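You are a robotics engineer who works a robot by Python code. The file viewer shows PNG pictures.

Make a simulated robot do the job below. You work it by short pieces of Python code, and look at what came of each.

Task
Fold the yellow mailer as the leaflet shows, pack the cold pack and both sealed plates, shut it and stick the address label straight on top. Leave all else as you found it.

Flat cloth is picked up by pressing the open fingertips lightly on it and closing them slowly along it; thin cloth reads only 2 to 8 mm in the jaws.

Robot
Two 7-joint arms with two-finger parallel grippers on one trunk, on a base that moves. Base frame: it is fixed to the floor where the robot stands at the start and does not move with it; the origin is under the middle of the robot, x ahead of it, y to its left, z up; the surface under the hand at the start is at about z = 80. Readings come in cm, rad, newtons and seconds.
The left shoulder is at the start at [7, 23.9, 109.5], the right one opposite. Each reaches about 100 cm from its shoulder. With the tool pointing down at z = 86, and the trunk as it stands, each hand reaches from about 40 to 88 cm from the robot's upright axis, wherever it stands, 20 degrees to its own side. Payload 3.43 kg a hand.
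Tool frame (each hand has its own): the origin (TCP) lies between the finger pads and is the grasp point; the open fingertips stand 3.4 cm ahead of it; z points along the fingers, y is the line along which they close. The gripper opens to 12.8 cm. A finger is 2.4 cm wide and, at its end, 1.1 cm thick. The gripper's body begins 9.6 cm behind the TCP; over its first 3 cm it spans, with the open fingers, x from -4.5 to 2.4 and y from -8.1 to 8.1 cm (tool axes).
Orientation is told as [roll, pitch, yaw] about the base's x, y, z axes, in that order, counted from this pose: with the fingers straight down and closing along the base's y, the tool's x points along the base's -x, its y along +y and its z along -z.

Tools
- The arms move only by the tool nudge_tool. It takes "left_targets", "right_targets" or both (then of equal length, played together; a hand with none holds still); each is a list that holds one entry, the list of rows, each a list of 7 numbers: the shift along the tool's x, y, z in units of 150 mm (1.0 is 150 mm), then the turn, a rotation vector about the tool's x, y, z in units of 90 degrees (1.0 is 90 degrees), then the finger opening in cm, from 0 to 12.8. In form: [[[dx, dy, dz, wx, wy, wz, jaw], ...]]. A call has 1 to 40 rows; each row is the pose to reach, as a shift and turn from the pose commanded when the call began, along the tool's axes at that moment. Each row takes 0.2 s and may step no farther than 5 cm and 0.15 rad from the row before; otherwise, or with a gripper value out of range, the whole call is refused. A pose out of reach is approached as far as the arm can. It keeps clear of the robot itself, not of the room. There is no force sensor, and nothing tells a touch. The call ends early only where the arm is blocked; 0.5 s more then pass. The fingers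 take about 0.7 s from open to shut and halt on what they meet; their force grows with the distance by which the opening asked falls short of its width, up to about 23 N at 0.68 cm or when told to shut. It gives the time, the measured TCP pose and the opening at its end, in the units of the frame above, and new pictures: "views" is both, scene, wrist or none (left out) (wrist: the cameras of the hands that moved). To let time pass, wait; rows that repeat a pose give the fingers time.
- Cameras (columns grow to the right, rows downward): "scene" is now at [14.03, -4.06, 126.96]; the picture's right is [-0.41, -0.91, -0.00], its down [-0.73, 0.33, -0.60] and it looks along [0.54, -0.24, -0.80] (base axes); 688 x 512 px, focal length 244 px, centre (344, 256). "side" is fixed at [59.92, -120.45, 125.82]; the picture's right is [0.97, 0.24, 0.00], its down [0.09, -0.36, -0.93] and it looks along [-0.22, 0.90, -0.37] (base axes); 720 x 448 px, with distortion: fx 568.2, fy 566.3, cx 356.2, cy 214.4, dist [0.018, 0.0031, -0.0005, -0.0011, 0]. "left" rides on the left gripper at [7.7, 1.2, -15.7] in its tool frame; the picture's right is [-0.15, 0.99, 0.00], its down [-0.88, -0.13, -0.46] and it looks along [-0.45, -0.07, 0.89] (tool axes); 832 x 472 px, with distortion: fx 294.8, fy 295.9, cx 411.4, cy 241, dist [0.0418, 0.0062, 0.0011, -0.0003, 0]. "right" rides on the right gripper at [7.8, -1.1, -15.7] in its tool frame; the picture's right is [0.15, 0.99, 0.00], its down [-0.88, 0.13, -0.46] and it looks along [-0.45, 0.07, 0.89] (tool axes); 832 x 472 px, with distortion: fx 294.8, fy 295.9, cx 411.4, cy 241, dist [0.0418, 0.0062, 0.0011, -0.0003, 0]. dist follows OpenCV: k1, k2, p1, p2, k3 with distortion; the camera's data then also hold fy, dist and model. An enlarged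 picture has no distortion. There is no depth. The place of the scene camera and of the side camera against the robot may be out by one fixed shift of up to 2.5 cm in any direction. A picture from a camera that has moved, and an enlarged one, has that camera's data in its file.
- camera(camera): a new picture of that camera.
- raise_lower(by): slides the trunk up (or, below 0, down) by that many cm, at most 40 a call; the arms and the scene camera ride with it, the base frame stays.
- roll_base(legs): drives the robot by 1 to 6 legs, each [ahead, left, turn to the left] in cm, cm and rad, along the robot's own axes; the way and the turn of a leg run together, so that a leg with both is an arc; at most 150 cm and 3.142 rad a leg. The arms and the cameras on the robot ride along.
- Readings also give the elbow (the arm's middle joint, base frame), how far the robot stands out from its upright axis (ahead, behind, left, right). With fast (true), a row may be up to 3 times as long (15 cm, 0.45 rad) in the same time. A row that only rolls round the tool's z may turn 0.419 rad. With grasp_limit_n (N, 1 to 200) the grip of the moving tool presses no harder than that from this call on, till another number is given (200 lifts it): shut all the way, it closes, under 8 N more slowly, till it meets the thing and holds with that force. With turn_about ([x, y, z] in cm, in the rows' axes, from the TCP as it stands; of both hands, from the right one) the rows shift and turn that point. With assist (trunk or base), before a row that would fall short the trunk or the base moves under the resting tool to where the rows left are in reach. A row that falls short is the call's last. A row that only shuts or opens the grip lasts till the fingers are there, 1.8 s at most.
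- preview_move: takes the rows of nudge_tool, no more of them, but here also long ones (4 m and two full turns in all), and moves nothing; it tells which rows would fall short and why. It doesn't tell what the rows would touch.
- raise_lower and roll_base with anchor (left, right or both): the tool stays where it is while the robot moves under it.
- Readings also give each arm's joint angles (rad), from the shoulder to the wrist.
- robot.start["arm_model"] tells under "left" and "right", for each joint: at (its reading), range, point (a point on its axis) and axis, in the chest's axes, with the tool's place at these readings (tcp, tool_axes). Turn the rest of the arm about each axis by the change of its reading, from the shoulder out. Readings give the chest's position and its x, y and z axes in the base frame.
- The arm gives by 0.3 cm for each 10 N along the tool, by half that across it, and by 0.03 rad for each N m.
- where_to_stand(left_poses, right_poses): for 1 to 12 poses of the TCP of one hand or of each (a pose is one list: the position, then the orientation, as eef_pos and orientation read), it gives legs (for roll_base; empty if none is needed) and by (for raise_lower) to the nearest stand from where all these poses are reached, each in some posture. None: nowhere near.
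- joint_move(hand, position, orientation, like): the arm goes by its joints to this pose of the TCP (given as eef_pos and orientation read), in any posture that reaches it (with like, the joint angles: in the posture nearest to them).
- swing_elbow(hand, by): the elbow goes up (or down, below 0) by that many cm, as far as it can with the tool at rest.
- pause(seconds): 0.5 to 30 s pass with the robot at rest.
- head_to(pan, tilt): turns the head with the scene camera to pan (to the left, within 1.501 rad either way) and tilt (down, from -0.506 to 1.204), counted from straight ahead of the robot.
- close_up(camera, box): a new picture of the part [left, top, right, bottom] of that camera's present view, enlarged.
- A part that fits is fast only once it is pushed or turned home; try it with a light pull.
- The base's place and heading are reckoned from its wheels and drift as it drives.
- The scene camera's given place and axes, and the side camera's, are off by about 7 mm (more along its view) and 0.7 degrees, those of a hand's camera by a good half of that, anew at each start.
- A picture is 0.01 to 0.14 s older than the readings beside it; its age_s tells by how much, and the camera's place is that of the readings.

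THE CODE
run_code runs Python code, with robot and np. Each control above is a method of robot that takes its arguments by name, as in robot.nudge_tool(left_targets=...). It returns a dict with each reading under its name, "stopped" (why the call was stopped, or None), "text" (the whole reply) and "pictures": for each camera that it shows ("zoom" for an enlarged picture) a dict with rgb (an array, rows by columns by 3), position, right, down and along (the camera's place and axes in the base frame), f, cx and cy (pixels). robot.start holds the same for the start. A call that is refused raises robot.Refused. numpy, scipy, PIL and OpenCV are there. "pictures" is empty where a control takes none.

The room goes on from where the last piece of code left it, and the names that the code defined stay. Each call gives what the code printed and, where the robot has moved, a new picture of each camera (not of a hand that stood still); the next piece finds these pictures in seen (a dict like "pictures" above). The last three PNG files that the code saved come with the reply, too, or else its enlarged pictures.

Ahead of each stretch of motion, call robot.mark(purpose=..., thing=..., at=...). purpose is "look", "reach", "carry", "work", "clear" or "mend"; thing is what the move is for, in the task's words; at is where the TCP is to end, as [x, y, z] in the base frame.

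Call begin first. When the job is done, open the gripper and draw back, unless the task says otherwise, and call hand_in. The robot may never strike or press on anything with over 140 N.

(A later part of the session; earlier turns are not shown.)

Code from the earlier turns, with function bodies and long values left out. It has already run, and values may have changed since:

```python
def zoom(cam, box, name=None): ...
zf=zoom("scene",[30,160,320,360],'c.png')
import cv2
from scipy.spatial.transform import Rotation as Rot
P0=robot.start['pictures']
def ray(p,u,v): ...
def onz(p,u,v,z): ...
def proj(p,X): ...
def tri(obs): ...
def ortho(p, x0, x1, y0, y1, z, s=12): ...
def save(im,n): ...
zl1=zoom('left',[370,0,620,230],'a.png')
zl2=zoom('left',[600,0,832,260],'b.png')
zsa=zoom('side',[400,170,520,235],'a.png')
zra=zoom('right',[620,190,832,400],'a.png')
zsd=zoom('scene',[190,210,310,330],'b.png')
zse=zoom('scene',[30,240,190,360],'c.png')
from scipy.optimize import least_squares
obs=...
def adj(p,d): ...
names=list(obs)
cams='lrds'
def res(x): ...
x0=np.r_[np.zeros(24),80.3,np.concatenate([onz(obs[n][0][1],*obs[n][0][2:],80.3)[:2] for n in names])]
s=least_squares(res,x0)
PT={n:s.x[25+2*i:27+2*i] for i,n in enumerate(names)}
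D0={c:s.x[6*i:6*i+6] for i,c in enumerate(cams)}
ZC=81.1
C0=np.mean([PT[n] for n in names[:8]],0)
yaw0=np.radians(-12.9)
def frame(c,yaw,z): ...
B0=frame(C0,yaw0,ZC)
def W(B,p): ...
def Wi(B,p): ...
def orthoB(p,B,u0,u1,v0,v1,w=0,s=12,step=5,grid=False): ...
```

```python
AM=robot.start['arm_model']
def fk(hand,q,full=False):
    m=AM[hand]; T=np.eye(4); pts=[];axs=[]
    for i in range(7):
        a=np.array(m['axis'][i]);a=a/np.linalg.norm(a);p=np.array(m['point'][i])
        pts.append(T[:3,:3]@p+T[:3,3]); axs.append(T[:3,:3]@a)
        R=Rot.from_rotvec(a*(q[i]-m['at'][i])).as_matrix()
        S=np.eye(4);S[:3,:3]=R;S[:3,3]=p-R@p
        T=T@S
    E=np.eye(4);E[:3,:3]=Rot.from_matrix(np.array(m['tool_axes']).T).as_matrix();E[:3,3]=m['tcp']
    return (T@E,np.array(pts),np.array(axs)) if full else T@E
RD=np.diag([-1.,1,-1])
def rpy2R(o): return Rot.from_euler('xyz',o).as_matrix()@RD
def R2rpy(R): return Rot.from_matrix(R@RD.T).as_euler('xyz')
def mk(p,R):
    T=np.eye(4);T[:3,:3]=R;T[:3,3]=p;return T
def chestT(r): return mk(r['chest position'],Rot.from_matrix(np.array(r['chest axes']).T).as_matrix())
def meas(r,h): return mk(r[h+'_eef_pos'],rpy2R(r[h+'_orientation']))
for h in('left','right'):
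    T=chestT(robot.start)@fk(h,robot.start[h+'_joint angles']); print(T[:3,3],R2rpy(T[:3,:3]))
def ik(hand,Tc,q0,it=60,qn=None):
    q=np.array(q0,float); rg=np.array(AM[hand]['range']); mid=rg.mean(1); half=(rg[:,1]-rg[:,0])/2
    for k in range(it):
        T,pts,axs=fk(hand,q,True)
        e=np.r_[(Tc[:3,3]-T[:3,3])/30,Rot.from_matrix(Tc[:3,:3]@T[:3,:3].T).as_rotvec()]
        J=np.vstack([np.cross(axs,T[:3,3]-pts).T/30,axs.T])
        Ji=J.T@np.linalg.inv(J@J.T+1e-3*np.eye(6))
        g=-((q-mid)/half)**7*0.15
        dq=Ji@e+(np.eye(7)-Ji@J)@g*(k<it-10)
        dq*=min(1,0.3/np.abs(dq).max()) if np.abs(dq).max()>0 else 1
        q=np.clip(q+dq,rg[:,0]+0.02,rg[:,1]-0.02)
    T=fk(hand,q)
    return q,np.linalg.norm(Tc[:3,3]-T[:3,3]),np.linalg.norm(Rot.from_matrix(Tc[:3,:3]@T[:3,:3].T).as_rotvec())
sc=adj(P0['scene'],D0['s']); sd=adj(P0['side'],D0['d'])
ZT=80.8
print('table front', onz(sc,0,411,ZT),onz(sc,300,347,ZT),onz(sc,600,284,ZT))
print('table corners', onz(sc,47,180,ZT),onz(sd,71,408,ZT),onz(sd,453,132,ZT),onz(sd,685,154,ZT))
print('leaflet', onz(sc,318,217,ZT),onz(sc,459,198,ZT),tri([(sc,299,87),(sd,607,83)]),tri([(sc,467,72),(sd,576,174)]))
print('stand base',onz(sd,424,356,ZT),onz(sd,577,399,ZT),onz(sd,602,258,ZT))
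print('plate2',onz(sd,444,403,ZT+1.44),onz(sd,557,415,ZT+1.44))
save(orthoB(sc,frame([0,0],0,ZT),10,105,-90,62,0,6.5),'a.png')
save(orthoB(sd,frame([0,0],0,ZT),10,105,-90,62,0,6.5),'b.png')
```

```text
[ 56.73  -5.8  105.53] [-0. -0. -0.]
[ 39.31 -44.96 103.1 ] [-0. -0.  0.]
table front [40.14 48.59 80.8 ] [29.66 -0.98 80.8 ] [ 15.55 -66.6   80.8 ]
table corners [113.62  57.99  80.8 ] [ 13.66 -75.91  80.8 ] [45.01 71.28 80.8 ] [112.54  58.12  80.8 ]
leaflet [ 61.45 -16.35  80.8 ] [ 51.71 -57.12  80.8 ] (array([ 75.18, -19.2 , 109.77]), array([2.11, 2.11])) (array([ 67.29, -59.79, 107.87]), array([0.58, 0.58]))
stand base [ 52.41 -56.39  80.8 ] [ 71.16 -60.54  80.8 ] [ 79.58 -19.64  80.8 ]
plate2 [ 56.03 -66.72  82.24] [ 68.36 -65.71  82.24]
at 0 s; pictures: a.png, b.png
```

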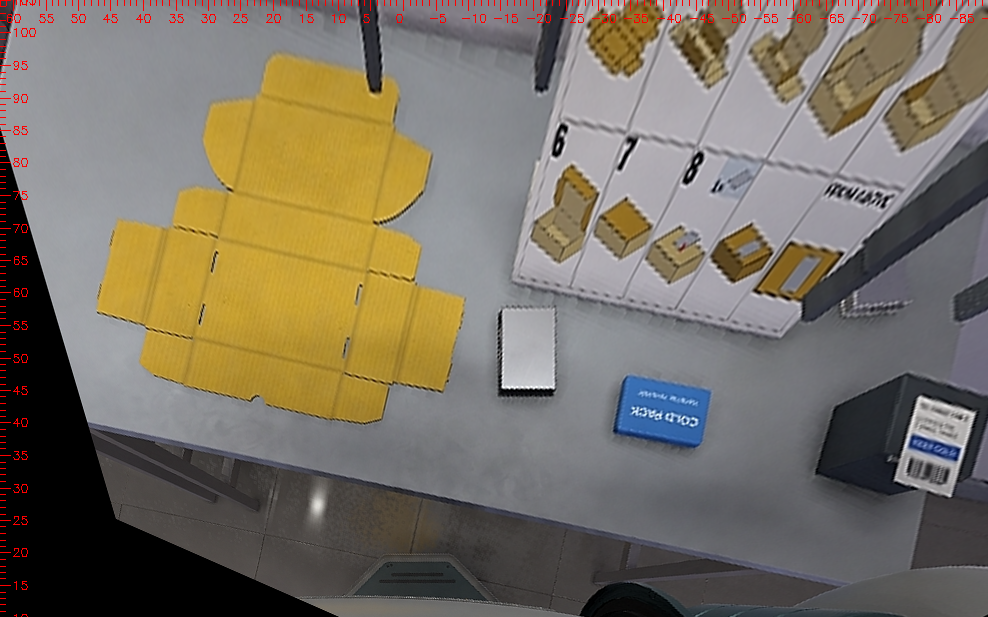

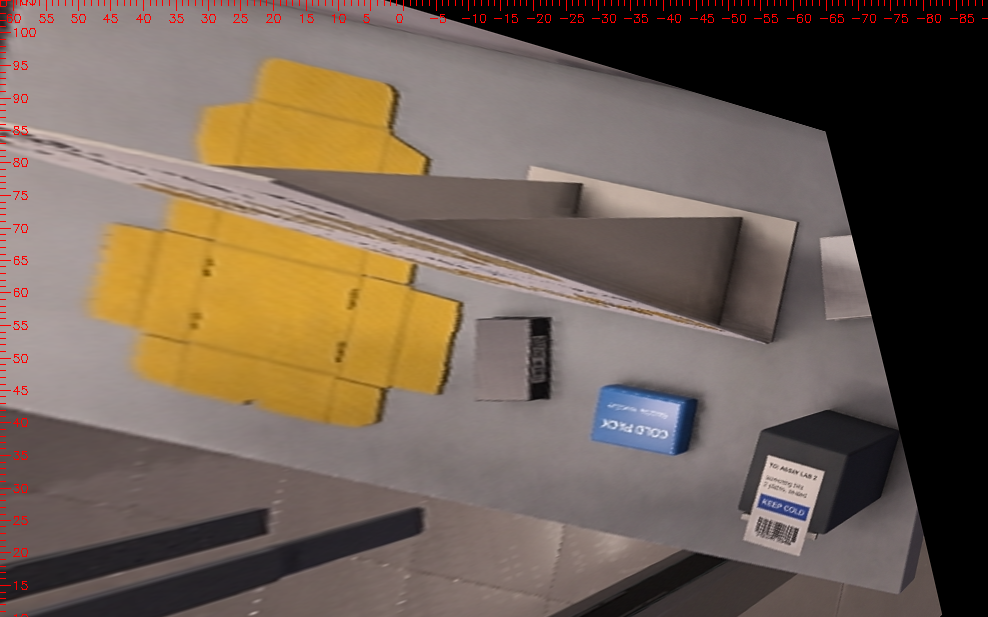

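```python
def ori(yaw=0,lu=0,lv=0):
    # yaw about vertical (deg, box frame); the gripper's body leans toward +u by lu and toward +v by lv (deg)
    d=np.array([np.tan(np.radians(lu)),np.tan(np.radians(lv)),1.]);d/=np.linalg.norm(d)
    ax=np.cross([0,0,1.],d); n=np.linalg.norm(ax)
    RL=Rot.from_rotvec(ax/n*np.arctan2(n,d[2])).as_matrix() if n>1e-9 else np.eye(3)
    return RL@Rot.from_euler('z',yaw,degrees=True).as_matrix()@RD
def pose(B,p,R,tp=(0,0,3.4)):
    return B@mk(np.array(p,float)-R@np.array(tp,float),R)
tests=[('left','front',[-15.5,7,-0.3],ori(90,-3,0),(0,6.4,3.4)),
('left','front end',[-4,7,4],ori(90,-10,0),(0,6.4,3.4)),
('left','back0',[29.5,12,-0.3],ori(90,3,0),(0,-6.4,3.4)),
('left','back1',[8,12,20],ori(90,3,0),(0,-6.4,3.4)),
('left','back2',[6,10,4],ori(90,10,45),(0,0,3.4)),
('left','ear',[9,17.5,3],ori(0,0,45),(0,0,3.4)),
('left','earf',[-9,17.5,3],ori(0,0,20),(0,0,3.4)),
('left','side0',[0,27.6,-0.3],ori(0,0,3),(0,6.4,3.4)),
('left','side1',[0,9,12],ori(0,0,0),(0,0,3.4)),
('left','hold',[0,2,0],ori(0,0,35),(0,0,3.4)),
('right','hold',[0,-4,0],ori(0,0,-35),(0,0,3.4)),
('right','hold2',[2,-3,0],ori(0,-40,-10),(0,0,3.4)),
('right','side0',[0,-27.6,-0.3],ori(0,0,-3),(0,-6.4,3.4)),
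('right','side1',[0,-9,12],ori(0,0,0),(0,0,3.4)),
('right','ear',[9,-17.5,3],ori(0,0,-45),(0,0,3.4)),
('right','plate',[1,-38,0],ori(12,0,0),(0,0,3.4)),
]
for D in (50,54):
  for up in (8,16):
    print('D',D,'up',up)
    Bc=frame([D,0],0,ZC-109.46-up)
    for h,n,p,R,tp in tests:
        q,e,a=ik(h,pose(Bc,p,R,tp),robot.start[h+'_joint angles'])
        print('  ',h,n,q,round(e,2),round(a,2),'elbow',fk(h,q,True)[1][3]+[-D,0,109.46+up-ZC])
print(onz(sc,127,432,0),onz(sc,168,420,0),onz(sc,470,352,0),onz(sc,352,386,20))
```

```text
D 50 up 8
   left front [ 1.49  0.44 -1.79  2.3  -1.85  1.45  0.31] 0.0 0.0 elbow [-3.51 39.63 32.44]
   left front end [ 1.6   0.46 -1.75  2.09 -1.8   1.43  0.09] 0.0 0.0 elbow [-3.62 40.39 36.94]
   left back0 [ 1.47  0.28 -1.66  1.05 -1.56  1.46 -0.8 ] 0.0 0.0 elbow [-1.57 32.93 31.99]
   left back1 [ 1.92  0.56 -1.73  1.94 -1.23  1.5  -0.23] 0.0 0.0 elbow [-7.49 44.1  48.99]
   left back2 [ 1.07  0.8  -1.2   1.75 -1.26  1.14 -0.83] 0.0 0.0 elbow [-14.66  52.75  22.13]
   left ear [ 0.89  0.87 -0.94  1.7  -1.35  1.21 -2.55] 0.0 0.0 elbow [-19.11  55.18  19.23]
   left earf [ 1.17  1.01 -1.37  2.38 -1.73  1.29 -1.81] 0.0 0.0 elbow [-19.7   58.8   27.16]
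   left side0 [ 1.4   0.84 -1.63  2.1  -1.75  1.42 -1.86] 0.0 0.0 elbow [-12.7   53.72  30.92]
   left side1 [ 1.74  0.51 -1.71  2.05 -1.46  1.45 -1.62] 0.0 0.0 elbow [-4.93 42.27 42.55]
   left hold [ 1.07  0.69 -1.33  2.04 -1.77  1.08 -1.89] 0.0 0.0 elbow [-12.22  48.97  20.28]
   right hold [ 1.06  0.74 -1.32  2.05  1.41 -1.06  1.2 ] 0.0 0.0 elbow [-13.56 -50.45  20.93]
   right hold2 [ 1.18  0.44 -1.71  2.35  0.4  -1.68  1.87] 0.0 0.0 elbow [ -6.41 -39.27  21.08]
   right side0 [ 1.36  0.84 -1.58  2.1   1.38 -1.45  1.26] 0.0 0.0 elbow [-13.19 -53.61  30.13]
   right side1 [ 1.72  0.52 -1.69  2.05  1.67 -1.47  1.52] 0.0 0.0 elbow [ -5.06 -42.31  42.03]
   right ear [ 1.01  0.92 -1.13  1.7   1.89 -1.11  0.55] 0.0 0.0 elbow [-18.68 -56.02  22.61]
   right plate [ 1.29  1.14 -1.48  2.    1.4  -1.47  0.65] 0.0 0.0 elbow [-23.21 -61.26  31.04]
D 50 up 16
   left front [ 1.29  0.45 -1.82  2.21 -2.04  1.45  0.26] 0.0 0.0 elbow [-5.12 39.87 32.81]
   left front end [ 1.42  0.46 -1.76  2.04 -1.98  1.42  0.07] 0.0 0.0 elbow [-4.07 40.2  37.89]
   left back0 [ 1.34  0.24 -1.62  0.95 -1.66  1.4  -0.85] 0.0 0.0 elbow [-2.18 31.32 34.57]
   left back1 [ 1.75  0.57 -1.72  1.98 -1.4   1.47 -0.18] 0.0 0.0 elbow [-6.02 44.42 50.61]
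   left back2 [ 0.95  0.76 -1.22  1.65 -1.31  1.08 -0.95] 0.0 0.0 elbow [-15.66  51.48  26.2 ]
   left ear [ 0.78  0.82 -0.95  1.6  -1.39  1.15 -2.68] 0.0 0.0 elbow [-20.16  53.68  23.52]
   left earf [ 1.02  0.99 -1.43  2.3  -1.91  1.2  -1.86] 0.0 0.0 elbow [-20.92  58.27  31.06]
   left side0 [ 1.24  0.81 -1.64  2.02 -1.9   1.35 -1.9 ] 0.0 0.0 elbow [-13.34  52.96  33.72]
   left side1 [ 1.57  0.51 -1.73  2.04 -1.64  1.43 -1.6 ] 0.0 0.0 elbow [-4.4  42.19 43.81]
   left hold [ 0.97  0.67 -1.41  1.94 -1.85  0.96 -1.98] 0.0 0.0 elbow [-13.67  48.3   24.89]
   right hold [ 0.94  0.72 -1.36  1.95  1.32 -0.98  1.1 ] 0.0 0.0 elbow [-15.24 -49.56  24.83]
   right hold2 [ 0.89  0.47 -1.6   2.22  0.17 -1.6   1.68] 0.0 0.0 elbow [-12.62 -40.33  19.49]
   right side0 [ 1.17  0.82 -1.55  2.02  1.23 -1.4   1.22] 0.0 0.0 elbow [-14.22 -52.84  32.33]
   right side1 [ 1.54  0.52 -1.69  2.04  1.49 -1.46  1.53] 0.0 0.0 elbow [ -4.65 -42.26  43.06]
   right ear [ 0.9   0.87 -1.16  1.6   1.87 -1.04  0.42] 0.0 0.0 elbow [-19.13 -54.67  27.15]
   right plate [ 1.11  1.1  -1.46  1.92  1.27 -1.36  0.63] 0.0 0.0 elbow [-23.11 -60.37  34.89]
D 54 up 8
   left front [ 1.49  0.46 -1.77  2.19 -1.82  1.43  0.19] 0.0 0.0 elbow [-7.74 40.25 32.53]
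   left front end [ 1.58  0.45 -1.73  1.97 -1.79  1.42 -0.03] 0.0 0.0 elbow [-7.49 40.08 36.54]
   left back0 [ 1.46  0.17 -1.63  0.76 -1.56  1.48 -0.98] 0.0 0.0 elbow [-4.89 28.07 31.46]
   left back1 [ 1.91  0.52 -1.75  1.81 -1.24  1.52 -0.33] 0.0 0.0 elbow [-10.74  42.85  48.75]
   left back2 [ 1.11  0.74 -1.21  1.59 -1.23  1.18 -0.9 ] 0.0 0.0 elbow [-16.58  50.66  22.42]
   left ear [ 0.93  0.79 -0.93  1.55 -1.35  1.27 -2.61] 0.0 0.0 elbow [-20.53  52.78  18.9 ]
   left earf [ 1.2   0.98 -1.37  2.26 -1.68  1.29 -1.89] 0.0 0.0 elbow [-22.26  57.84  27.42]
   left side0 [ 1.41  0.79 -1.63  1.97 -1.72  1.41 -1.96] 0.0 0.0 elbow [-15.44  52.42  31.2 ]
   left side1 [ 1.73  0.49 -1.71  1.92 -1.46  1.46 -1.73] 0.0 0.0 elbow [-8.56 41.55 42.29]
   left hold [ 1.09  0.66 -1.32  1.92 -1.7   1.08 -1.99] 0.0 0.0 elbow [-15.07  47.73  20.7 ]
   right hold [ 1.08  0.7  -1.31  1.92  1.47 -1.08  1.1 ] 0.0 0.0 elbow [-16.31 -49.1   21.11]
   right hold2 [ 1.17  0.47 -1.64  2.25  0.43 -1.6   1.76] 0.0 0.0 elbow [-10.91 -40.16  20.82]
   right side0 [ 1.37  0.8  -1.57  1.97  1.41 -1.44  1.17] 0.0 0.0 elbow [-15.91 -52.29  30.27]
   right side1 [ 1.71  0.5  -1.69  1.92  1.67 -1.48  1.41] 0.0 0.0 elbow [ -8.67 -41.58  41.69]
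   right ear [ 1.03  0.84 -1.11  1.55  1.9  -1.17  0.49] 0.0 0.0 elbow [-20.19 -53.68  22.03]
   right plate [ 1.32  1.07 -1.49  1.87  1.42 -1.47  0.59] 0.0 0.0 elbow [-24.61 -59.73  30.97]
D 54 up 16
   left front [ 1.31  0.46 -1.79  2.11 -2.    1.42  0.14] 0.0 0.0 elbow [-9.09 40.19 33.34]
   left front end [ 1.42  0.45 -1.73  1.92 -1.95  1.4  -0.04] 0.0 0.0 elbow [-7.91 39.79 37.86]
   left back0 [ 1.33  0.11 -1.58  0.61 -1.65  1.41 -1.06] 0.0 0.0 elbow [-5.63 25.41 34.38]
   left back1 [ 1.74  0.54 -1.73  1.84 -1.4   1.48 -0.29] 0.0 0.0 elbow [-9.41 43.29 50.47]
   left back2 [ 1.    0.7  -1.22  1.5  -1.27  1.13 -1.03] 0.0 0.0 elbow [-17.48  49.24  26.43]
   left ear [ 0.82  0.74 -0.92  1.45 -1.4   1.22 -2.74] 0.0 0.0 elbow [-21.56  51.06  23.04]
   left earf [ 1.06  0.96 -1.43  2.19 -1.84  1.19 -1.95] 0.0 0.0 elbow [-23.25  57.26  31.42]
   left side0 [ 1.26  0.77 -1.63  1.9  -1.85  1.34 -1.98] 0.0 0.0 elbow [-15.95  51.59  34.1 ]
   left side1 [ 1.57  0.49 -1.72  1.91 -1.62  1.43 -1.72] 0.0 0.0 elbow [-8.09 41.49 43.78]
   left hold [ 1.    0.63 -1.39  1.81 -1.76  0.97 -2.09] 0.0 0.0 elbow [-16.33  46.93  25.34]
   right hold [ 0.96  0.68 -1.34  1.82  1.4  -1.    1.  ] 0.0 0.0 elbow [-17.82 -48.09  25.03]
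   right hold2 [ 0.92  0.47 -1.56  2.13  0.23 -1.52  1.63] 0.0 0.0 elbow [-15.87 -40.43  20.53]
   right side0 [ 1.19  0.78 -1.54  1.89  1.26 -1.39  1.13] 0.0 0.0 elbow [-16.82 -51.44  32.52]
   right side1 [ 1.54  0.5  -1.68  1.92  1.5  -1.46  1.42] 0.0 0.0 elbow [ -8.33 -41.55  42.93]
   right ear [ 0.93  0.79 -1.12  1.44  1.87 -1.11  0.36] 0.0 0.0 elbow [-20.7  -52.17  26.46]
   right plate [ 1.14  1.03 -1.46  1.79  1.3  -1.37  0.57] 0.0 0.0 elbow [-24.6  -58.77  34.57]
[53.05 82.52  0.  ] [50.56 66.22  0.  ] [ 19.61 -74.76   0.  ] [ 27.3  -12.08  20.  ]
at 0 s; pictures: none, as the robot has not moved
```

```python
def leg_to(r,goal):
    x,y,h=r['robot x, y, heading']; d=np.array(goal[:2])-[x,y]
    d=np.array([[np.cos(h),np.sin(h)],[-np.sin(h),np.cos(h)]])@d; th=goal[2]-h
    if abs(th)<1e-4: return [float(d[0]),float(d[1]),0.]
    M=np.array([[np.sin(th),-(1-np.cos(th))],[1-np.cos(th),np.sin(th)]])/th
    a=np.linalg.solve(M,d); return [float(a[0]),float(a[1]),float(th)]
g=W(B0,[-52,0,0]); goal=[g[0],g[1],yaw0]
lg=leg_to(robot.start,goal); print(goal,lg)
robot.mark(purpose='reach',thing='yellow mailer',at=[58.5,12.4,115.3])
r=robot.raise_lower(by=10)
r=robot.roll_base(legs=[lg]); print(r['text'])
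r=robot.head_to(pan=0.0,tilt=0.95); print(r['text'])
LAST=r
```

```text
[np.float64(7.002663449269846), np.float64(30.32209084188208), np.float64(-0.22514747350726852)] [3.4480869701066883, 30.76935711388785, -0.22814747350726852]
time: 4.6
left_eef_pos: [61.4, 11.17, 115.26]
left_orientation: [0.003, 0.002, -0.231]
left_opening: 12.79
left_joint angles: [1.747, 0.101, -1.274, 1.478, -1.419, 1.895, -1.714]
left_elbow: [60.67, 43.47, 127.93]
right_eef_pos: [35.45, -23.06, 112.77]
right_orientation: [0.0, 0.002, -0.232]
right_opening: 12.79
right_joint angles: [1.585, 1.393, -1.038, 2.169, 1.902, -2.012, 0.853]
right_elbow: [9.13, -37.42, 121.62]
trunk travel left (down, up): [-67.5, 26.5]
robot x, y, heading: [7.17, 30.09, -0.236]
stands out: [61.8, 29.9, 32.1, 73.7]
chest position: [7.52, 29.72, 119.49]
chest axes: [[0.9731, -0.2302, -0.0035], [0.2303, 0.9731, 0.0024], [0.0029, -0.0032, 1.0]]
head pan, tilt: [-0.417, 0.929]
time: 5.9
left_eef_pos: [61.43, 11.21, 115.26]
left_orientation: [0.003, 0.002, -0.231]
left_opening: 12.79
left_joint angles: [1.747, 0.101, -1.274, 1.478, -1.419, 1.895, -1.714]
left_elbow: [60.58, 43.38, 127.95]
right_eef_pos: [35.47, -23.02, 112.79]
right_orientation: [0.0, 0.002, -0.232]
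right_opening: 12.79
right_joint angles: [1.585, 1.391, -1.038, 2.169, 1.902, -2.012, 0.853]
right_elbow: [9.13, -37.42, 121.62]
trunk travel left (down, up): [-67.5, 26.5]
robot x, y, heading: [7.17, 30.08, -0.236]
stands out: [61.8, 29.9, 32.2, 73.7]
chest position: [7.54, 29.75, 119.49]
chest axes: [[0.9731, -0.2303, -0.0036], [0.2303, 0.9731, 0.0021], [0.003, -0.0028, 1.0]]
head pan, tilt: [-0.002, 0.948]
at 6 s; pictures: scene, right, left, side
```

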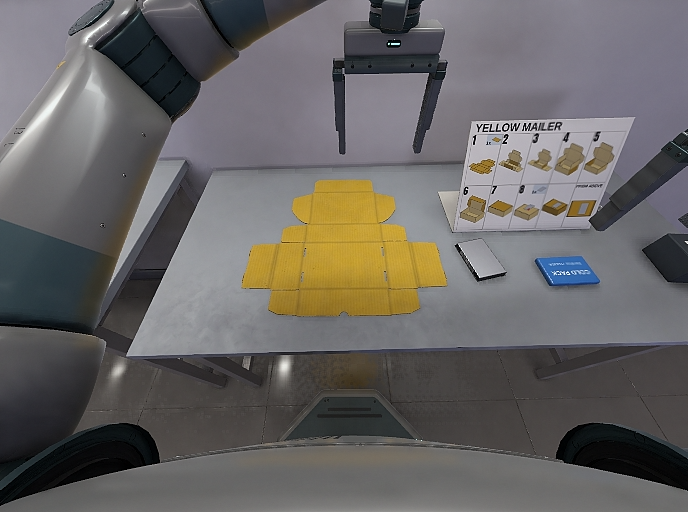

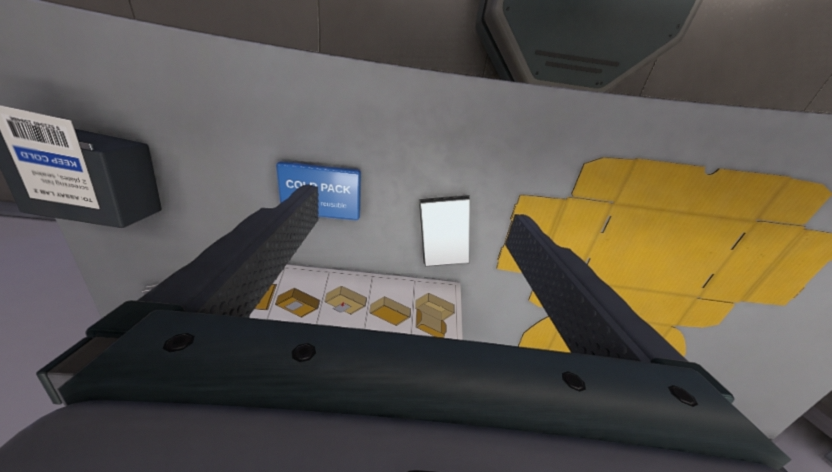

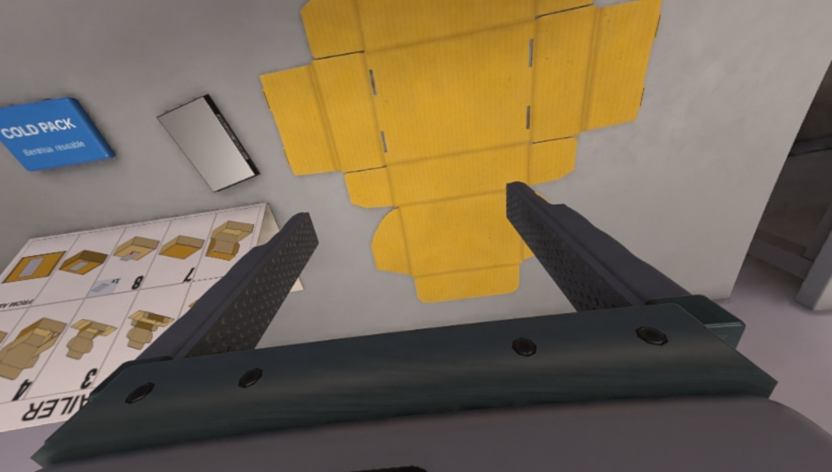

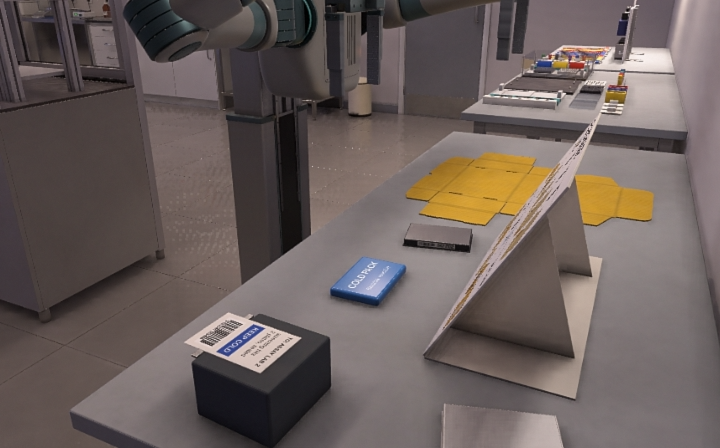

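```python
S1={k:v for k,v in seen.items()}
zg=zoom('scene',[300,0,480,165],'a.png')
zg2=zoom('left',[480,160,600,260],'b.png')
zg3=zoom('side',[300,0,560,110],'c.png')
print({k:v for k,v in zg.items() if k!='rgb'})
TL=meas(LAST,'left')
for u,v in [(185,466),(195,474),(178,470),(170,400),(165,395),(420,474),(435,470)]:
    o,d=ray(zg,u,v); o=Wi(TL,o); d=d@TL[:3,:3]; print(o+d*(1.2-o[0])/d[0])
```

```text
{'position': array([ 21.42,  26.63, 136.81]), 'right': array([-0.23, -0.97, -0.  ]), 'down': array([-0.79,  0.19, -0.58]), 'along': array([ 0.57, -0.13, -0.81]), 'f': 758.0, 'cx': 201.3, 'cy': 794.4, 'age_s': 0.039}
[1.2  6.73 3.36]
[1.2  6.15 3.86]
[1.2  7.15 3.61]
[ 1.2   7.48 -0.47]
[ 1.2   7.74 -0.74]
[ 1.2  -7.11  3.87]
[ 1.2  -7.93  3.62]
at 6 s; pictures: a.png, b.png, c.png
```

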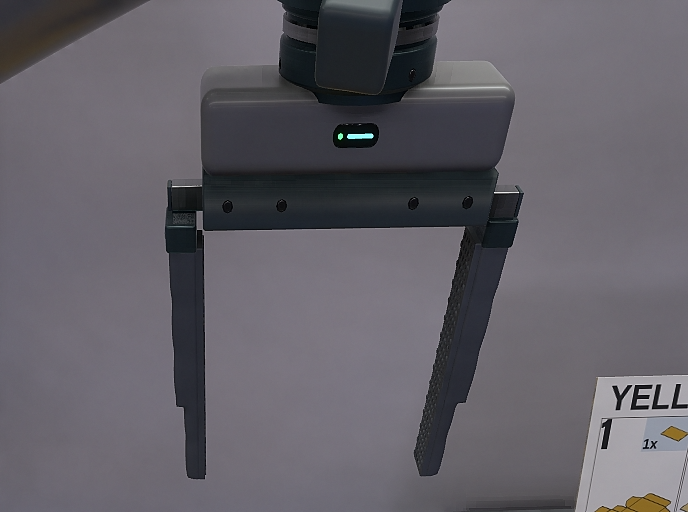

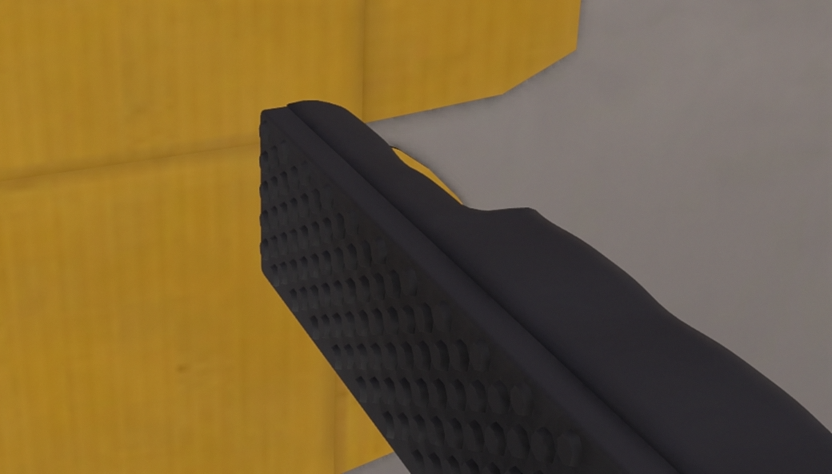

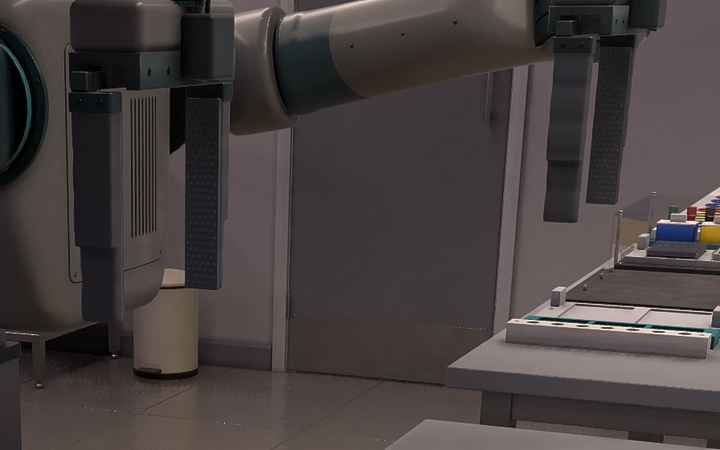

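```python
from scipy import ndimage as ndi
TH=0.3
def hinge(p,ax,deg):
    R=Rot.from_rotvec(np.array(ax,float)*np.radians(deg)).as_matrix(); p=np.array(p,float)
    return mk(p-R@p,R)
def polys():
    P={}
    P['base']=[(-7.8,-11.85),(7.8,-11.85),(7.8,11.85),(-7.8,11.85)]
    P['fw']=[(-7.8,11.6),(-15.2,11.6),(-15.2,1.1),(-14.4,0.8),(-14.1,0),(-14.4,-0.8),(-15.2,-1.1),(-15.2,-11.6),(-7.8,-11.6)]
    P['bw']=[(7.8,11.6),(15.2,11.6),(15.2,-11.6),(7.8,-11.6)]
    P['lid']=[(15.2,10.85),(30.5,10.85),(30.5,-10.85),(15.2,-10.85)]
    P['tuck']=[(30.5,10.4),(35.4,10.4),(36.8,9.8),(37.4,8.4),(37.4,-8.4),(36.8,-9.8),(35.4,-10.4),(30.5,-10.4)]
    for s,n in((1,'L'),(-1,'R')):
        m=lambda L:[(a,s*b) for a,b in L]
        P['eF'+n]=m([(-8.25,11.5),(-8.25,18.65),(-8.6,19.0),(-13.45,19.0),(-14.7,16.5),(-15.0,11.5)])
        P['eB'+n]=m([(8.2,11.5),(8.2,18.65),(8.55,19.0),(13.45,19.0),(14.7,16.5),(15.0,11.5)])
        P['d'+n]=m([(15.55,10.85),(15.8,12),(16.5,13.2),(18.5,15.1),(21.9,17.3),(27.65,17.3),(29.75,10.85)])
        P['s'+n]=m([(-7.95,11.85),(-7.95,19.4),(7.95,19.4),(7.95,11.85)])
        P['r'+n]=m([(-7.55,19.4),(-7.55,20),(7.55,20),(7.55,19.4)])
        P['i'+n]=m([(-7.55,20),(-7.3,27.25),(-5.7,27.25),(-5.5,27.55),(-2.85,27.55),(-2.65,27.25),(2.65,27.25),(2.85,27.55),(5.5,27.55),(5.7,27.25),(7.3,27.25),(7.55,20)])
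    return P
PO=polys()
def panelT(A):
    g=lambda k:A.get(k,0.); h=-TH/2; T={'base':np.eye(4)}
    T['fw']=hinge([-7.8,0,h],[0,1,0],g('fw')); T['bw']=hinge([7.8,0,h],[0,-1,0],g('bw'))
    T['lid']=T['bw']@hinge([15.2,0,h],[0,-1,0],g('lid')); T['tuck']=T['lid']@hinge([30.5,0,h],[0,-1,0],g('tuck'))
    for s,n in((1,'L'),(-1,'R')):
        T['eF'+n]=T['fw']@hinge([0,s*11.5,h],[s,0,0],g('eF'+n)); T['eB'+n]=T['bw']@hinge([0,s*11.5,h],[s,0,0],g('eB'+n))
        T['d'+n]=T['lid']@hinge([0,s*10.8,h],[s,0,0],g('d'+n))
        T['s'+n]=hinge([0,s*11.85,h],[s,0,0],g('s'+n))
        T['r'+n]=T['s'+n]@hinge([0,s*19.4,h],[s,0,0],g('i'+n)/2); T['i'+n]=T['r'+n]@hinge([0,s*20,h],[s,0,0],g('i'+n)/2)
    return T
def pp(A,k,u,v,w=0): return W(panelT(A)[k],[u,v,w])
def dens(poly,step=0.5,w=0):
    out=[];n=len(poly)
    for i in range(n):
        a=np.array(poly[i],float);b=np.array(poly[(i+1)%n],float);m=max(1,int(np.linalg.norm(b-a)/step))
        out+=[a+(b-a)*t/m for t in range(m)]
    o=np.array(out); return np.c_[o,np.full(len(o),w)] if o.shape[1]==2 else o
def drawpts(im,p,X,col,closed=True,k=1):
    d=(X-np.array(p['position']))@np.array(p['along'])
    if (d<2).any(): return
    uv=proj(p,X)
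    if np.abs(uv).max()>5000: return
    cv2.polylines(im,[(((uv+0.5)*k-0.5)*16).astype(np.int32)],closed,col,1,cv2.LINE_AA,4)
def overlay(p,B,A,k=1,w=0,extra=()):
    im=np.ascontiguousarray(p['rgb']).copy()
    if k!=1: im=cv2.resize(im,None,fx=k,fy=k,interpolation=cv2.INTER_CUBIC)
    T=panelT(A)
    for n,po in PO.items(): drawpts(im,p,W(B@T[n],dens(po,1.0,w)),(255,0,0),True,k)
    for X in extra: drawpts(im,p,X,(0,255,0),True,k)
    return im
def ymask(rgb):
    f=rgb.astype(np.float32); return (f[...,0]+f[...,1])/2-f[...,2]
# outline samples of the flat blank with outward normals
def outline():
    segs=[((-15.2,2),(-15.2,11),(-1,0)),((37.4,0),(37.4,8),(1,0)),((31.2,10.4),(35,10.4),(0,1)),((22.3,17.3),(27.3,17.3),(0,1)),((27.8,16.85),(29.5,11.6),(0.95,0.31)),
      ((9,19),(13,19),(0,1)),((-9,19),(-13,19),(0,1)),((-2.2,27.25),(2.2,27.25),(0,1)),((7.52,21),(7.32,26.7),(1,0)),((-7.52,21),(-7.32,26.7),(-1,0)),((-14.95,12.3),(-14.72,16.2),(-1,0))]
    P=[];N=[];I=[]
    for s in(1,-1):
        for j,(a,b,n) in enumerate(segs):
            for t in np.linspace(0,1,6):
                q=np.array(a)+(np.array(b)-np.array(a))*t; P.append([q[0],s*q[1],0]);N.append([n[0],s*n[1],0]);I.append(j)
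    return np.array(P),np.array(N),np.array(I)
OP,ON,OI=outline()
def edges(p,B,rng=1.2,sel=None):
    Y=ymask(p['rgb']); out=[]; ts=np.linspace(-rng,rng,49); H_,W_=Y.shape
    for i in range(len(OP)):
        if sel is not None and not sel(OP[i]): continue
        X=W(B,OP[i]+ts[:,None]*ON[i])
        if ((X-np.array(p['position']))@np.array(p['along'])<3).any(): continue
        uv=proj(p,X)
        if uv.min()<2 or uv[:,0].max()>W_-3 or uv[:,1].max()>H_-3: continue
        y=ndi.map_coordinates(Y,[uv[:,1],uv[:,0]],order=1); gr=ndi.map_coordinates(p['rgb'][...,2].astype(float),[uv[:,1],uv[:,0]],order=1)
        hi=y[:4].mean();lo=y[-4:].mean()
        if hi<60 or lo>25 or gr[-4:].mean()<75: continue
        m=(hi+lo)/2; j=np.argmax(y<m)
        if j<2: continue
        f=(y[j-1]-m)/(y[j-1]-y[j]); out.append((i,uv[j-1]+(uv[j]-uv[j-1])*f))
    return out
def adjH(p,d):
    # correction in the camera's own axes
    C=np.stack([p['right'],p['down'],p['along']],1); C=Rot.from_matrix(C).as_matrix()
    q=dict(p); q['position']=np.array(p['position'])+C@d[:3]; R=Rot.from_rotvec(C@d[3:]).as_matrix()
    for j,k in enumerate(('right','down','along')): q[k]=R@C[:,j]
    return q
def fitflat(p,B,fixz=True):
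    for it in range(3):
        E=edges(p,B,1.6 if it==0 else 0.8)
        def f(x):
            Bn=frame(x[:2],x[2],B[2,3]); o=[]
            for i,uv in E: o.append((Wi(Bn,onz(p,*uv,B[2,3]))/(1+x[3])-OP[i])@ON[i]-x[4])
            return np.r_[o,x[4]*0.5]
        s=least_squares(f,[B[0,3],B[1,3],np.arctan2(B[1,0],B[0,0]),0,0],loss='soft_l1',f_scale=0.05); B=frame(s.x[:2],s.x[2],B[2,3])
    return B,s.x,len(E),np.median(np.abs(s.fun))
for nm,p in [('l0',P0['left']),('r0',P0['right']),('l1',S1['left']),('r1',S1['right']),('s1',S1['scene'])]:
    B,x,n,e=fitflat(p,B0); print(nm,x[:2],np.degrees(x[2]),'scale %.4f'%x[3],'bias %.2f'%x[4],n,round(e,3),'z->',ZC+x[3]/(1+x[3])*(p['position'][2]-ZC))
save(overlay(S1['left'],B0,{},1.5),'a.png')
```

```text
l0 [57.75 18.76] -13.021816726508117 scale 0.0054 bias -0.05 53 0.021 z-> 81.31194615950761
r0 [57.77 19.24] -12.940613330954308 scale 0.0088 bias 0.00 19 0.003 z-> 81.42667199769012
l1 [58.05 19.34] -12.954054079817253 scale 0.0078 bias -0.01 86 0.027 z-> 81.48408640979788
r1 [57.81 19.33] -12.941652830857386 scale 0.0059 bias -0.04 70 0.02 z-> 81.37681239563837
s1 [57.68 18.16] -12.891325097799719 scale -0.0142 bias -0.11 100 0.033 z-> 80.30038466757628
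at 6 s; pictures: a.png
```

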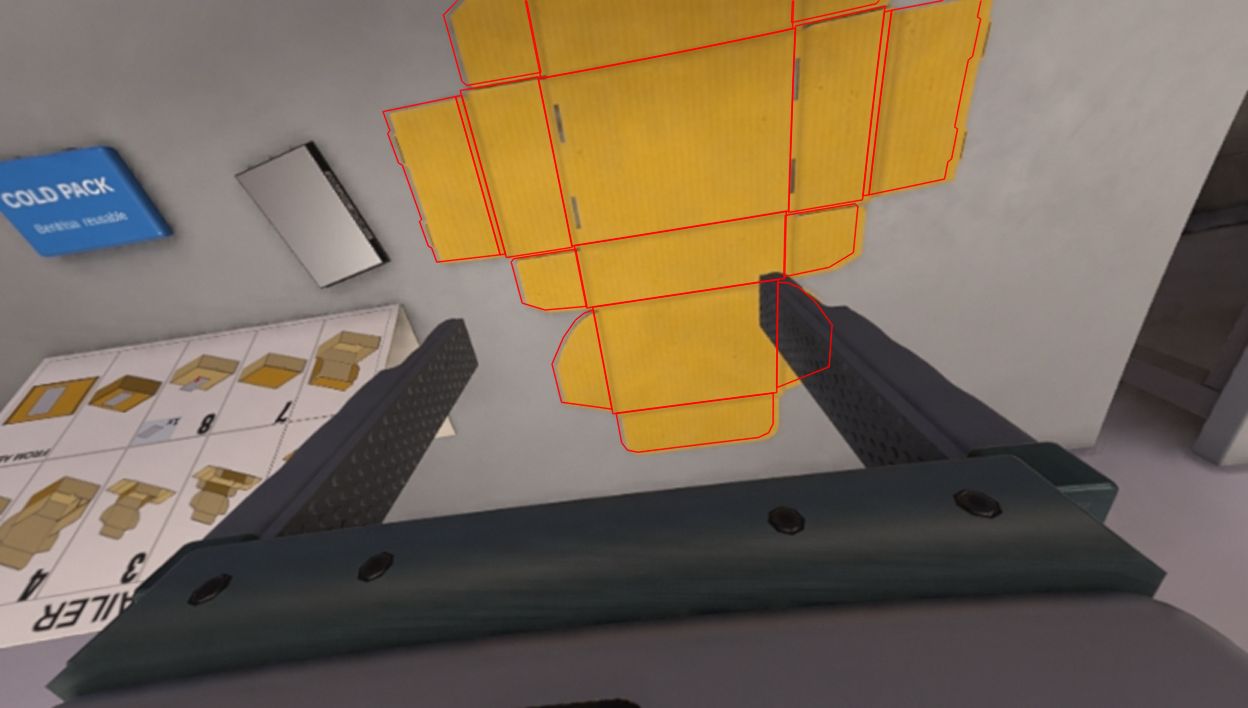

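```python
from scipy.interpolate import PchipInterpolator
from scipy.spatial.transform import Slerp
B1=frame([57.95,19.33],np.radians(-12.95),81.35); B=B1.copy()
CMD={h:meas(LAST,h) for h in('left','right')}; JAW={'left':12.8,'right':12.8}
def sync(h): CMD[h]=meas(LAST,h)
def gboxes(h,o):
    cy=1.2 if h=='left' else -1.1
    L=[]
    for s in(1,-1):
        L.append(('tip',[-1.2,min(s*o/2,s*(o/2+1.1)),-0.9],[1.2,max(s*o/2,s*(o/2+1.1)),3.4]))
        L.append(('fin',[-1.45,min(s*o/2,s*(o/2+1.7)),-9.6],[1.45,max(s*o/2,s*(o/2+1.7)),-0.9]))
    yy=max(7.2,o/2+1.7)
    L+=[('body',[-4.5,-yy,-12.6],[2.4,yy,-9.6]),('body2',[-4.5,-7.6,-17.5],[2.8,7.6,-12.6]),('cam',[2.4,cy-2.5,-21],[10.3,cy+2.5,-14.2]),('wrist',[-4.5,-4.5,-30],[4.5,4.5,-17.5])]
    return L
def boxpts(lo,hi,st=1.2):
    ax=[np.linspace(lo[i],hi[i],max(2,int(np.ceil((hi[i]-lo[i])/st))+1)) for i in range(3)]
    G=np.stack(np.meshgrid(*ax,indexing='ij'),-1).reshape(-1,3)
    return G[((G==np.array(lo))|(G==np.array(hi))).any(1)]
def gsdf(h,T,o,X,skip=()):
    Y=Wi(T,X); best=(1e9,None)
    for n,lo,hi in gboxes(h,o):
        if n in skip: continue
        q=np.maximum(np.array(lo)-Y,Y-np.array(hi)); d=np.linalg.norm(np.maximum(q,0),axis=1)+np.minimum(q.max(1),0)
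        if d.min()<best[0]: best=(round(float(d.min()),2),n)
    return best
def gpts(h,T,o): return W(T,np.vstack([boxpts(lo,hi) for n,lo,hi in gboxes(h,o)]))
def fillpoly(po,st=0.5):
    po=np.array(po,float); lo=po.min(0);hi=po.max(0)
    G=np.stack(np.meshgrid(np.arange(lo[0],hi[0],st),np.arange(lo[1],hi[1],st)),-1).reshape(-1,2)
    ins=np.array([cv2.pointPolygonTest(po.astype(np.float32),(float(a),float(b)),False)>0 for a,b in G],bool)
    G=G[ins]; return np.vstack([np.c_[G,np.full(len(G),-TH/2)],dens(po,st,-TH/2)])
FP={k:fillpoly(v) for k,v in PO.items()}
def clear(h,T,o,Bx,A,lim=1.5,skip=()):
    PT_=panelT(A); out={}
    for k in FP:
        d,n=gsdf(h,T,o,W(Bx@PT_[k],FP[k]),skip)
        if d-TH/2<lim: out[k]=(round(d-TH/2,2),n)
    return out
def hh(TL,oL,TR,oR): return gsdf('left',TL,oL,gpts('right',TR,oR))
TIP=np.array([0,0,3.4])
def path(h,keys,n=None,vmax=3.2,wmax=0.11,start=None,ease=True):
    # keys: [(T,jaw),...]; smooth path of the fingertip centre through them
    K=[start if start is not None else (CMD[h],JAW[h])]+list(keys)
    P=np.array([W(T,TIP) for T,j in K]); Rs=Rot.from_matrix(np.array([T[:3,:3] for T,j in K])); J=np.array([j for T,j in K],float)
    d=np.maximum(np.linalg.norm(np.diff(P,axis=0),axis=1)/vmax,(Rs[1:]*Rs[:-1].inv()).magnitude()/wmax); d=np.maximum(d,0.3)
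    t=np.r_[0,np.cumsum(d)]
    if n is None: n=int(np.ceil(t[-1]*(1.2 if ease else 1)))
    s=np.arange(1,n+1)/n
    if ease: s=0.6*s+0.4*(3*s**2-2*s**3)
    s=np.clip(s*t[-1],0,t[-1])
    Pp=PchipInterpolator(t,P)(s); Rr=Slerp(t,Rs)(s).as_matrix(); Jj=np.interp(s,t,J)
    return [(mk(Pp[i]-Rr[i]@TIP,Rr[i]),float(Jj[i])) for i in range(n)]
def rows(h,L):
    Ci=np.linalg.inv(CMD[h]); out=[]
    for T,j in L:
        D=Ci@T; out.append([float(x) for x in np.r_[D[:3,3]/15,Rot.from_matrix(D[:3,:3]).as_rotvec()/(np.pi/2),np.clip(j,0,12.8)]])
    return [out]
def pad(Ls):
    n=max(len(L) for L in Ls.values()); return {h:list(L)+[L[-1]]*(n-len(L)) for h,L in Ls.items()}
def preview(**Ls):
    Ls=pad(Ls); r=robot.preview_move(**{h+'_targets':rows(h,L) for h,L in Ls.items()}); print(r['text']); return r
LOG=[]
def show(h,Bx=None):
    Bx=B if Bx is None else Bx; T=meas(LAST,h); e=Wi(Bx,W(T,TIP))-Wi(Bx,W(CMD[h],TIP))
    print(h,'tip(box)',Wi(Bx,W(T,TIP)),'meas-cmd',e,'rot',np.degrees(Rot.from_matrix(Bx[:3,:3].T@T[:3,:3]@CMD[h][:3,:3].T@Bx[:3,:3]).as_rotvec()),'jaw',LAST[h+'_opening'],'q',np.array(LAST[h+'_joint angles']))
def go(purpose=None,thing=None,kw={},quiet=False,**Ls):
    global LAST
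    Ls=pad(Ls); n=len(next(iter(Ls.values())))
    if purpose: robot.mark(purpose=purpose,thing=thing,at=[round(float(x),1) for x in next(iter(Ls.values()))[-1][0][:3,3]])
    for a in range(0,n,40):
        part={h:L[a:a+40] for h,L in Ls.items()}
        r=robot.nudge_tool(**{h+'_targets':rows(h,L) for h,L in part.items()},**kw); LAST=r
        for h,L in part.items(): CMD[h]=L[-1][0].copy(); JAW[h]=L[-1][1]
        LOG.append({k:v for k,v in r.items() if k!='pictures'})
        if r['stopped']: print('STOPPED',r['stopped'],r['text']); break
    if not quiet:
        print('t',r['time'],'rows',n,'chest z',r['chest position'][2])
        for h in Ls: show(h)
    return r
def both(lk,rk,**k):
    n=max(len(path('left',lk,**k)),len(path('right',rk,**k))); return dict(left=path('left',lk,n,**k),right=path('right',rk,n,**k))
PADP=(0,6.4,3.4); PADM=(0,-6.4,3.4)
Rh=ori(0,-10,-35)
# lowest edge of the closed right fingers when leaning right: outer edge of the -y finger
def lowtip(R,o=0):
    c=np.array([[sx*1.2,sy*(o/2+1.1),3.4] for sx in(1,-1) for sy in(1,-1)]); return (c@R.T)[:,2].min()-(R@TIP)[2]
def holdpose(Bx,u,v,w,R,o=0): return pose(Bx,[u,v,w-lowtip(R,o)],R)
Rf=ori(90,-3,0)
lk=[(pose(B,[-16.2,6,3.0],Rf,PADP),12.8)]
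rk=[(holdpose(B,0.5,-9,9,Rh),2),(holdpose(B,0.5,-4.5,2.5,Rh),0)]
M=both(lk,rk); print(len(M['left']))
print([hh(a[0],a[1],b[0],b[1]) for a,b in zip(M['left'],M['right'])])
print('final',hh(pose(B,[-15.2,6,-0.3],Rf,PADP),12.8,holdpose(B,0.5,-4.5,0,Rh),0),hh(pose(B,[-6,6,6],Rf,PADP),12.8,holdpose(B,0.5,-4.5,0,Rh),0))
preview(**M);
```

```text
20
[(24.08, 'body'), (22.66, 'body'), (21.21, 'body'), (19.66, 'body'), (18.0, 'body'), (16.44, 'body'), (15.03, 'body'), (13.7, 'fin'), (12.28, 'fin'), (11.07, 'fin'), (10.08, 'fin'), (9.31, 'fin'), (8.52, 'cam'), (7.88, 'cam'), (7.37, 'cam'), (6.96, 'cam'), (6.54, 'cam'), (6.09, 'cam'), (5.69, 'cam'), (5.45, 'cam')]
final (4.58, 'cam') (5.72, 'cam')
every row is in reach
at 6 s; pictures: scene, side
```

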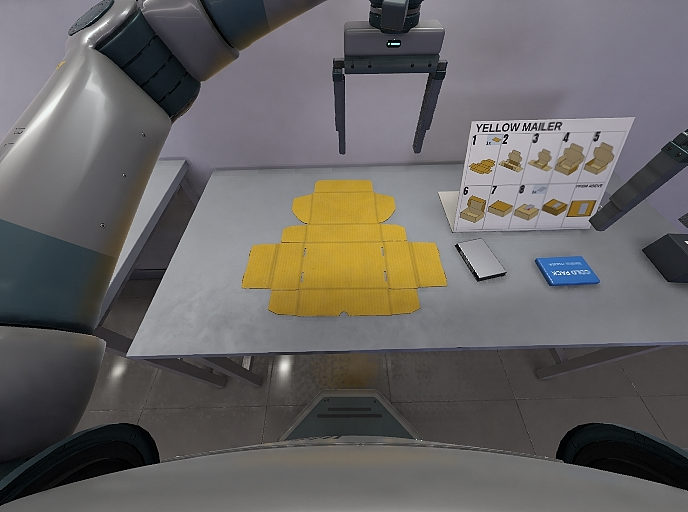

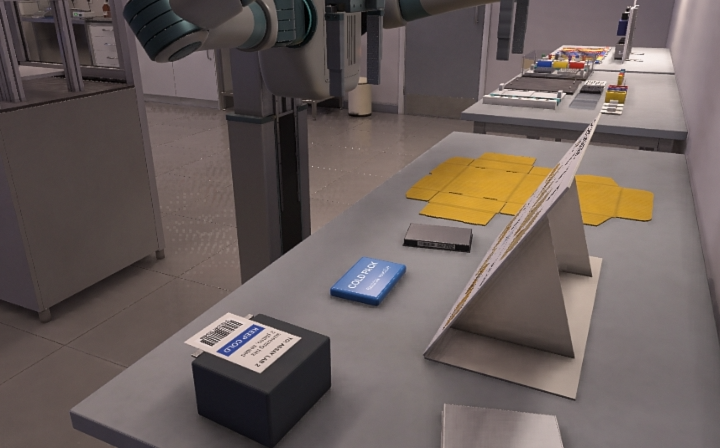

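```python
r=go('reach','yellow mailer front wall',**M)
print(r['text'])
```

```text
t 11.2 rows 20 chest z 119.36
left tip(box) [-9.66  6.09  3.5 ] meas-cmd [0.15 0.09 0.17] rot [-0.17 -0.04 -0.33] jaw 12.79 q [ 1.51  0.46 -1.75  2.3  -1.8   1.47  0.29]
right tip(box) [ 0.42 -4.31  3.34] meas-cmd [-0.08  0.19  0.04] rot [ 0.11 -0.21  0.15] jaw 0.01 q [ 1.02  0.73 -1.24  2.14  1.21 -1.11  1.3 ]
time: 11.2
left_eef_pos: [49.73, 27.48, 88.25]
left_orientation: [-0.053, 0.003, 1.339]
left_opening: 12.79
left_joint angles: [1.515, 0.459, -1.752, 2.304, -1.801, 1.466, 0.295]
left_elbow: [61.86, 58.34, 116.59]
right_eef_pos: [56.48, 13.26, 87.44]
right_orientation: [0.613, -0.147, -0.269]
right_opening: 0.01
right_joint angles: [1.023, 0.726, -1.241, 2.136, 1.208, -1.108, 1.299]
right_elbow: [31.54, -26.81, 102.56]
left joints allow a turn about the tool's z of: [3.316, -2.793]
right joints allow a turn about the tool's z of: [2.094, -5.411]
trunk travel left (down, up): [-67.5, 26.5]
robot x, y, heading: [7.17, 30.08, -0.236]
stands out: [55.0, 29.9, 47.1, 58.0]
chest position: [7.65, 30.1, 119.36]
chest axes: [[0.9731, -0.2302, -0.0039], [0.2303, 0.9731, 0.0004], [0.0037, -0.0013, 1.0]]
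head pan, tilt: [-0.002, 0.948]
at 11 s; pictures: scene, right, left, side
```

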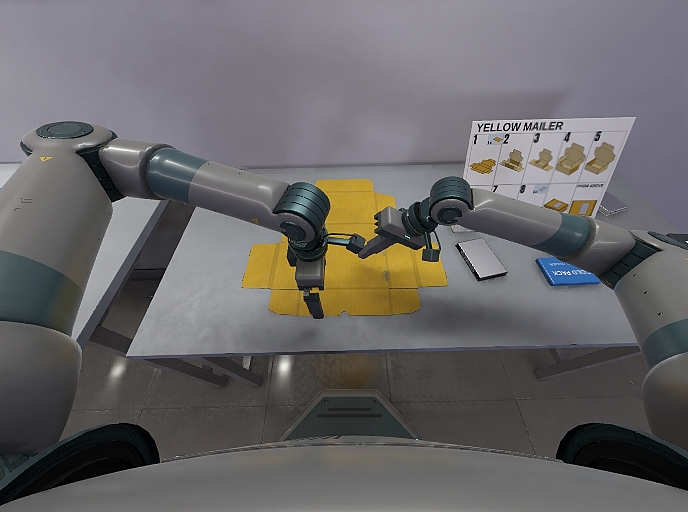

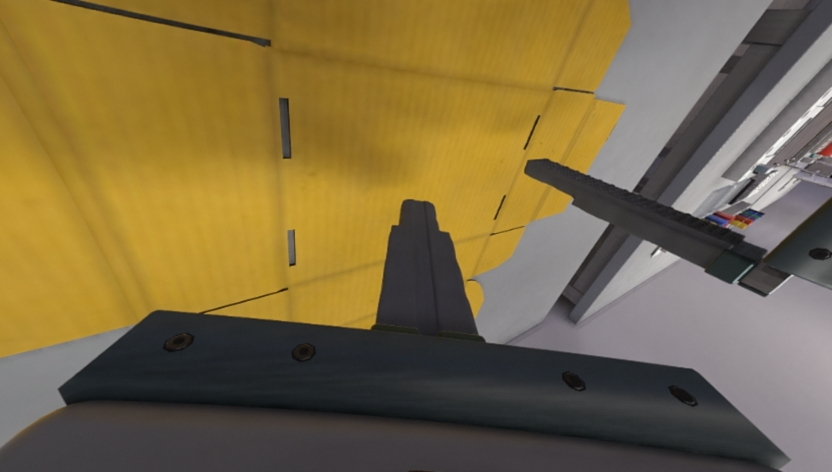

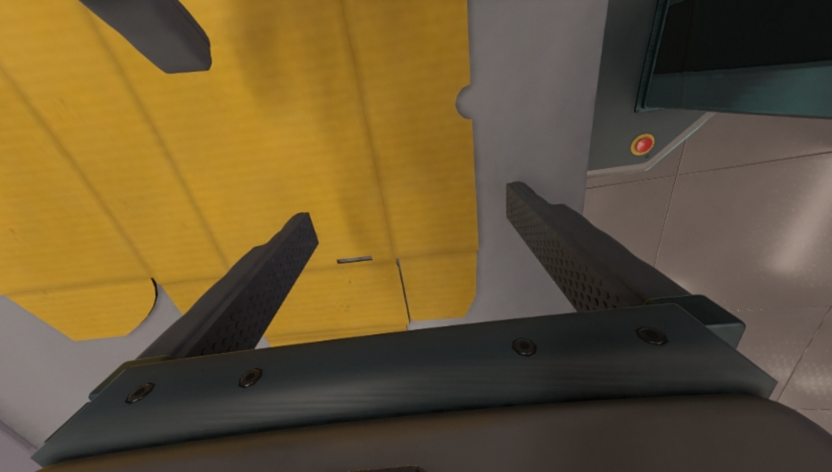

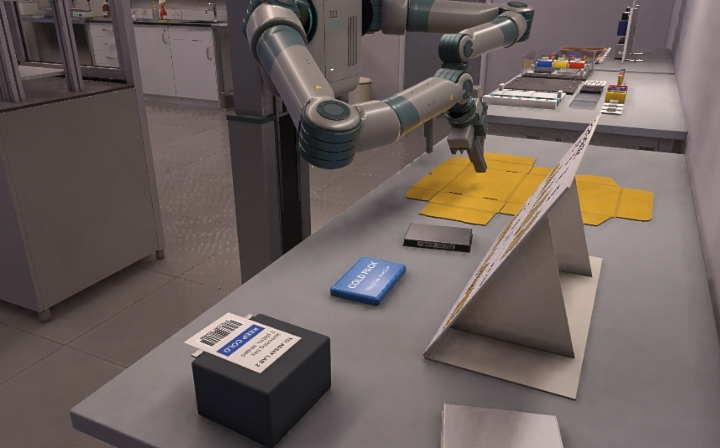

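```python
S2=dict(seen); R2=LAST
def crop(p,box,k=6):
    im=p['rgb'][box[1]:box[3],box[0]:box[2]]; return cv2.resize(im,None,fx=k,fy=k,interpolation=cv2.INTER_CUBIC)
def bright(im,g=0.55): return (255*(im/255.)**g).astype(np.uint8)
TLm=meas(LAST,'left')
cs=np.array([[sx*1.2,sy*6.4,3.4] for sy in(1,-1) for sx in(1,-1)])
print(proj(S2['left'],W(TLm,cs)))
print(proj(P0['right'],W(meas(robot.start,'right'),cs)))
a=np.hstack([crop(S2['left'],[280,200,340,260],8),crop(S2['left'],[490,170,550,230],8)])
b=np.hstack([crop(P0['right'],[280,175,340,235],8),crop(P0['right'],[490,200,550,260],8)])
save(bright(np.vstack([a,b])),'a.png')
save(overlay(S2['left'],B,{},1.5),'b.png');save(overlay(S2['right'],B,{},1.5),'c.png')
```

```text
[[503.43 186.69]
 [503.53 220.  ]
 [315.66 213.22]
 [325.4  243.86]]
[[507.5  213.14]
 [497.86 243.46]
 [321.87 186.97]
 [321.67 219.9 ]]
at 11 s; pictures: a.png, b.png, c.png
```

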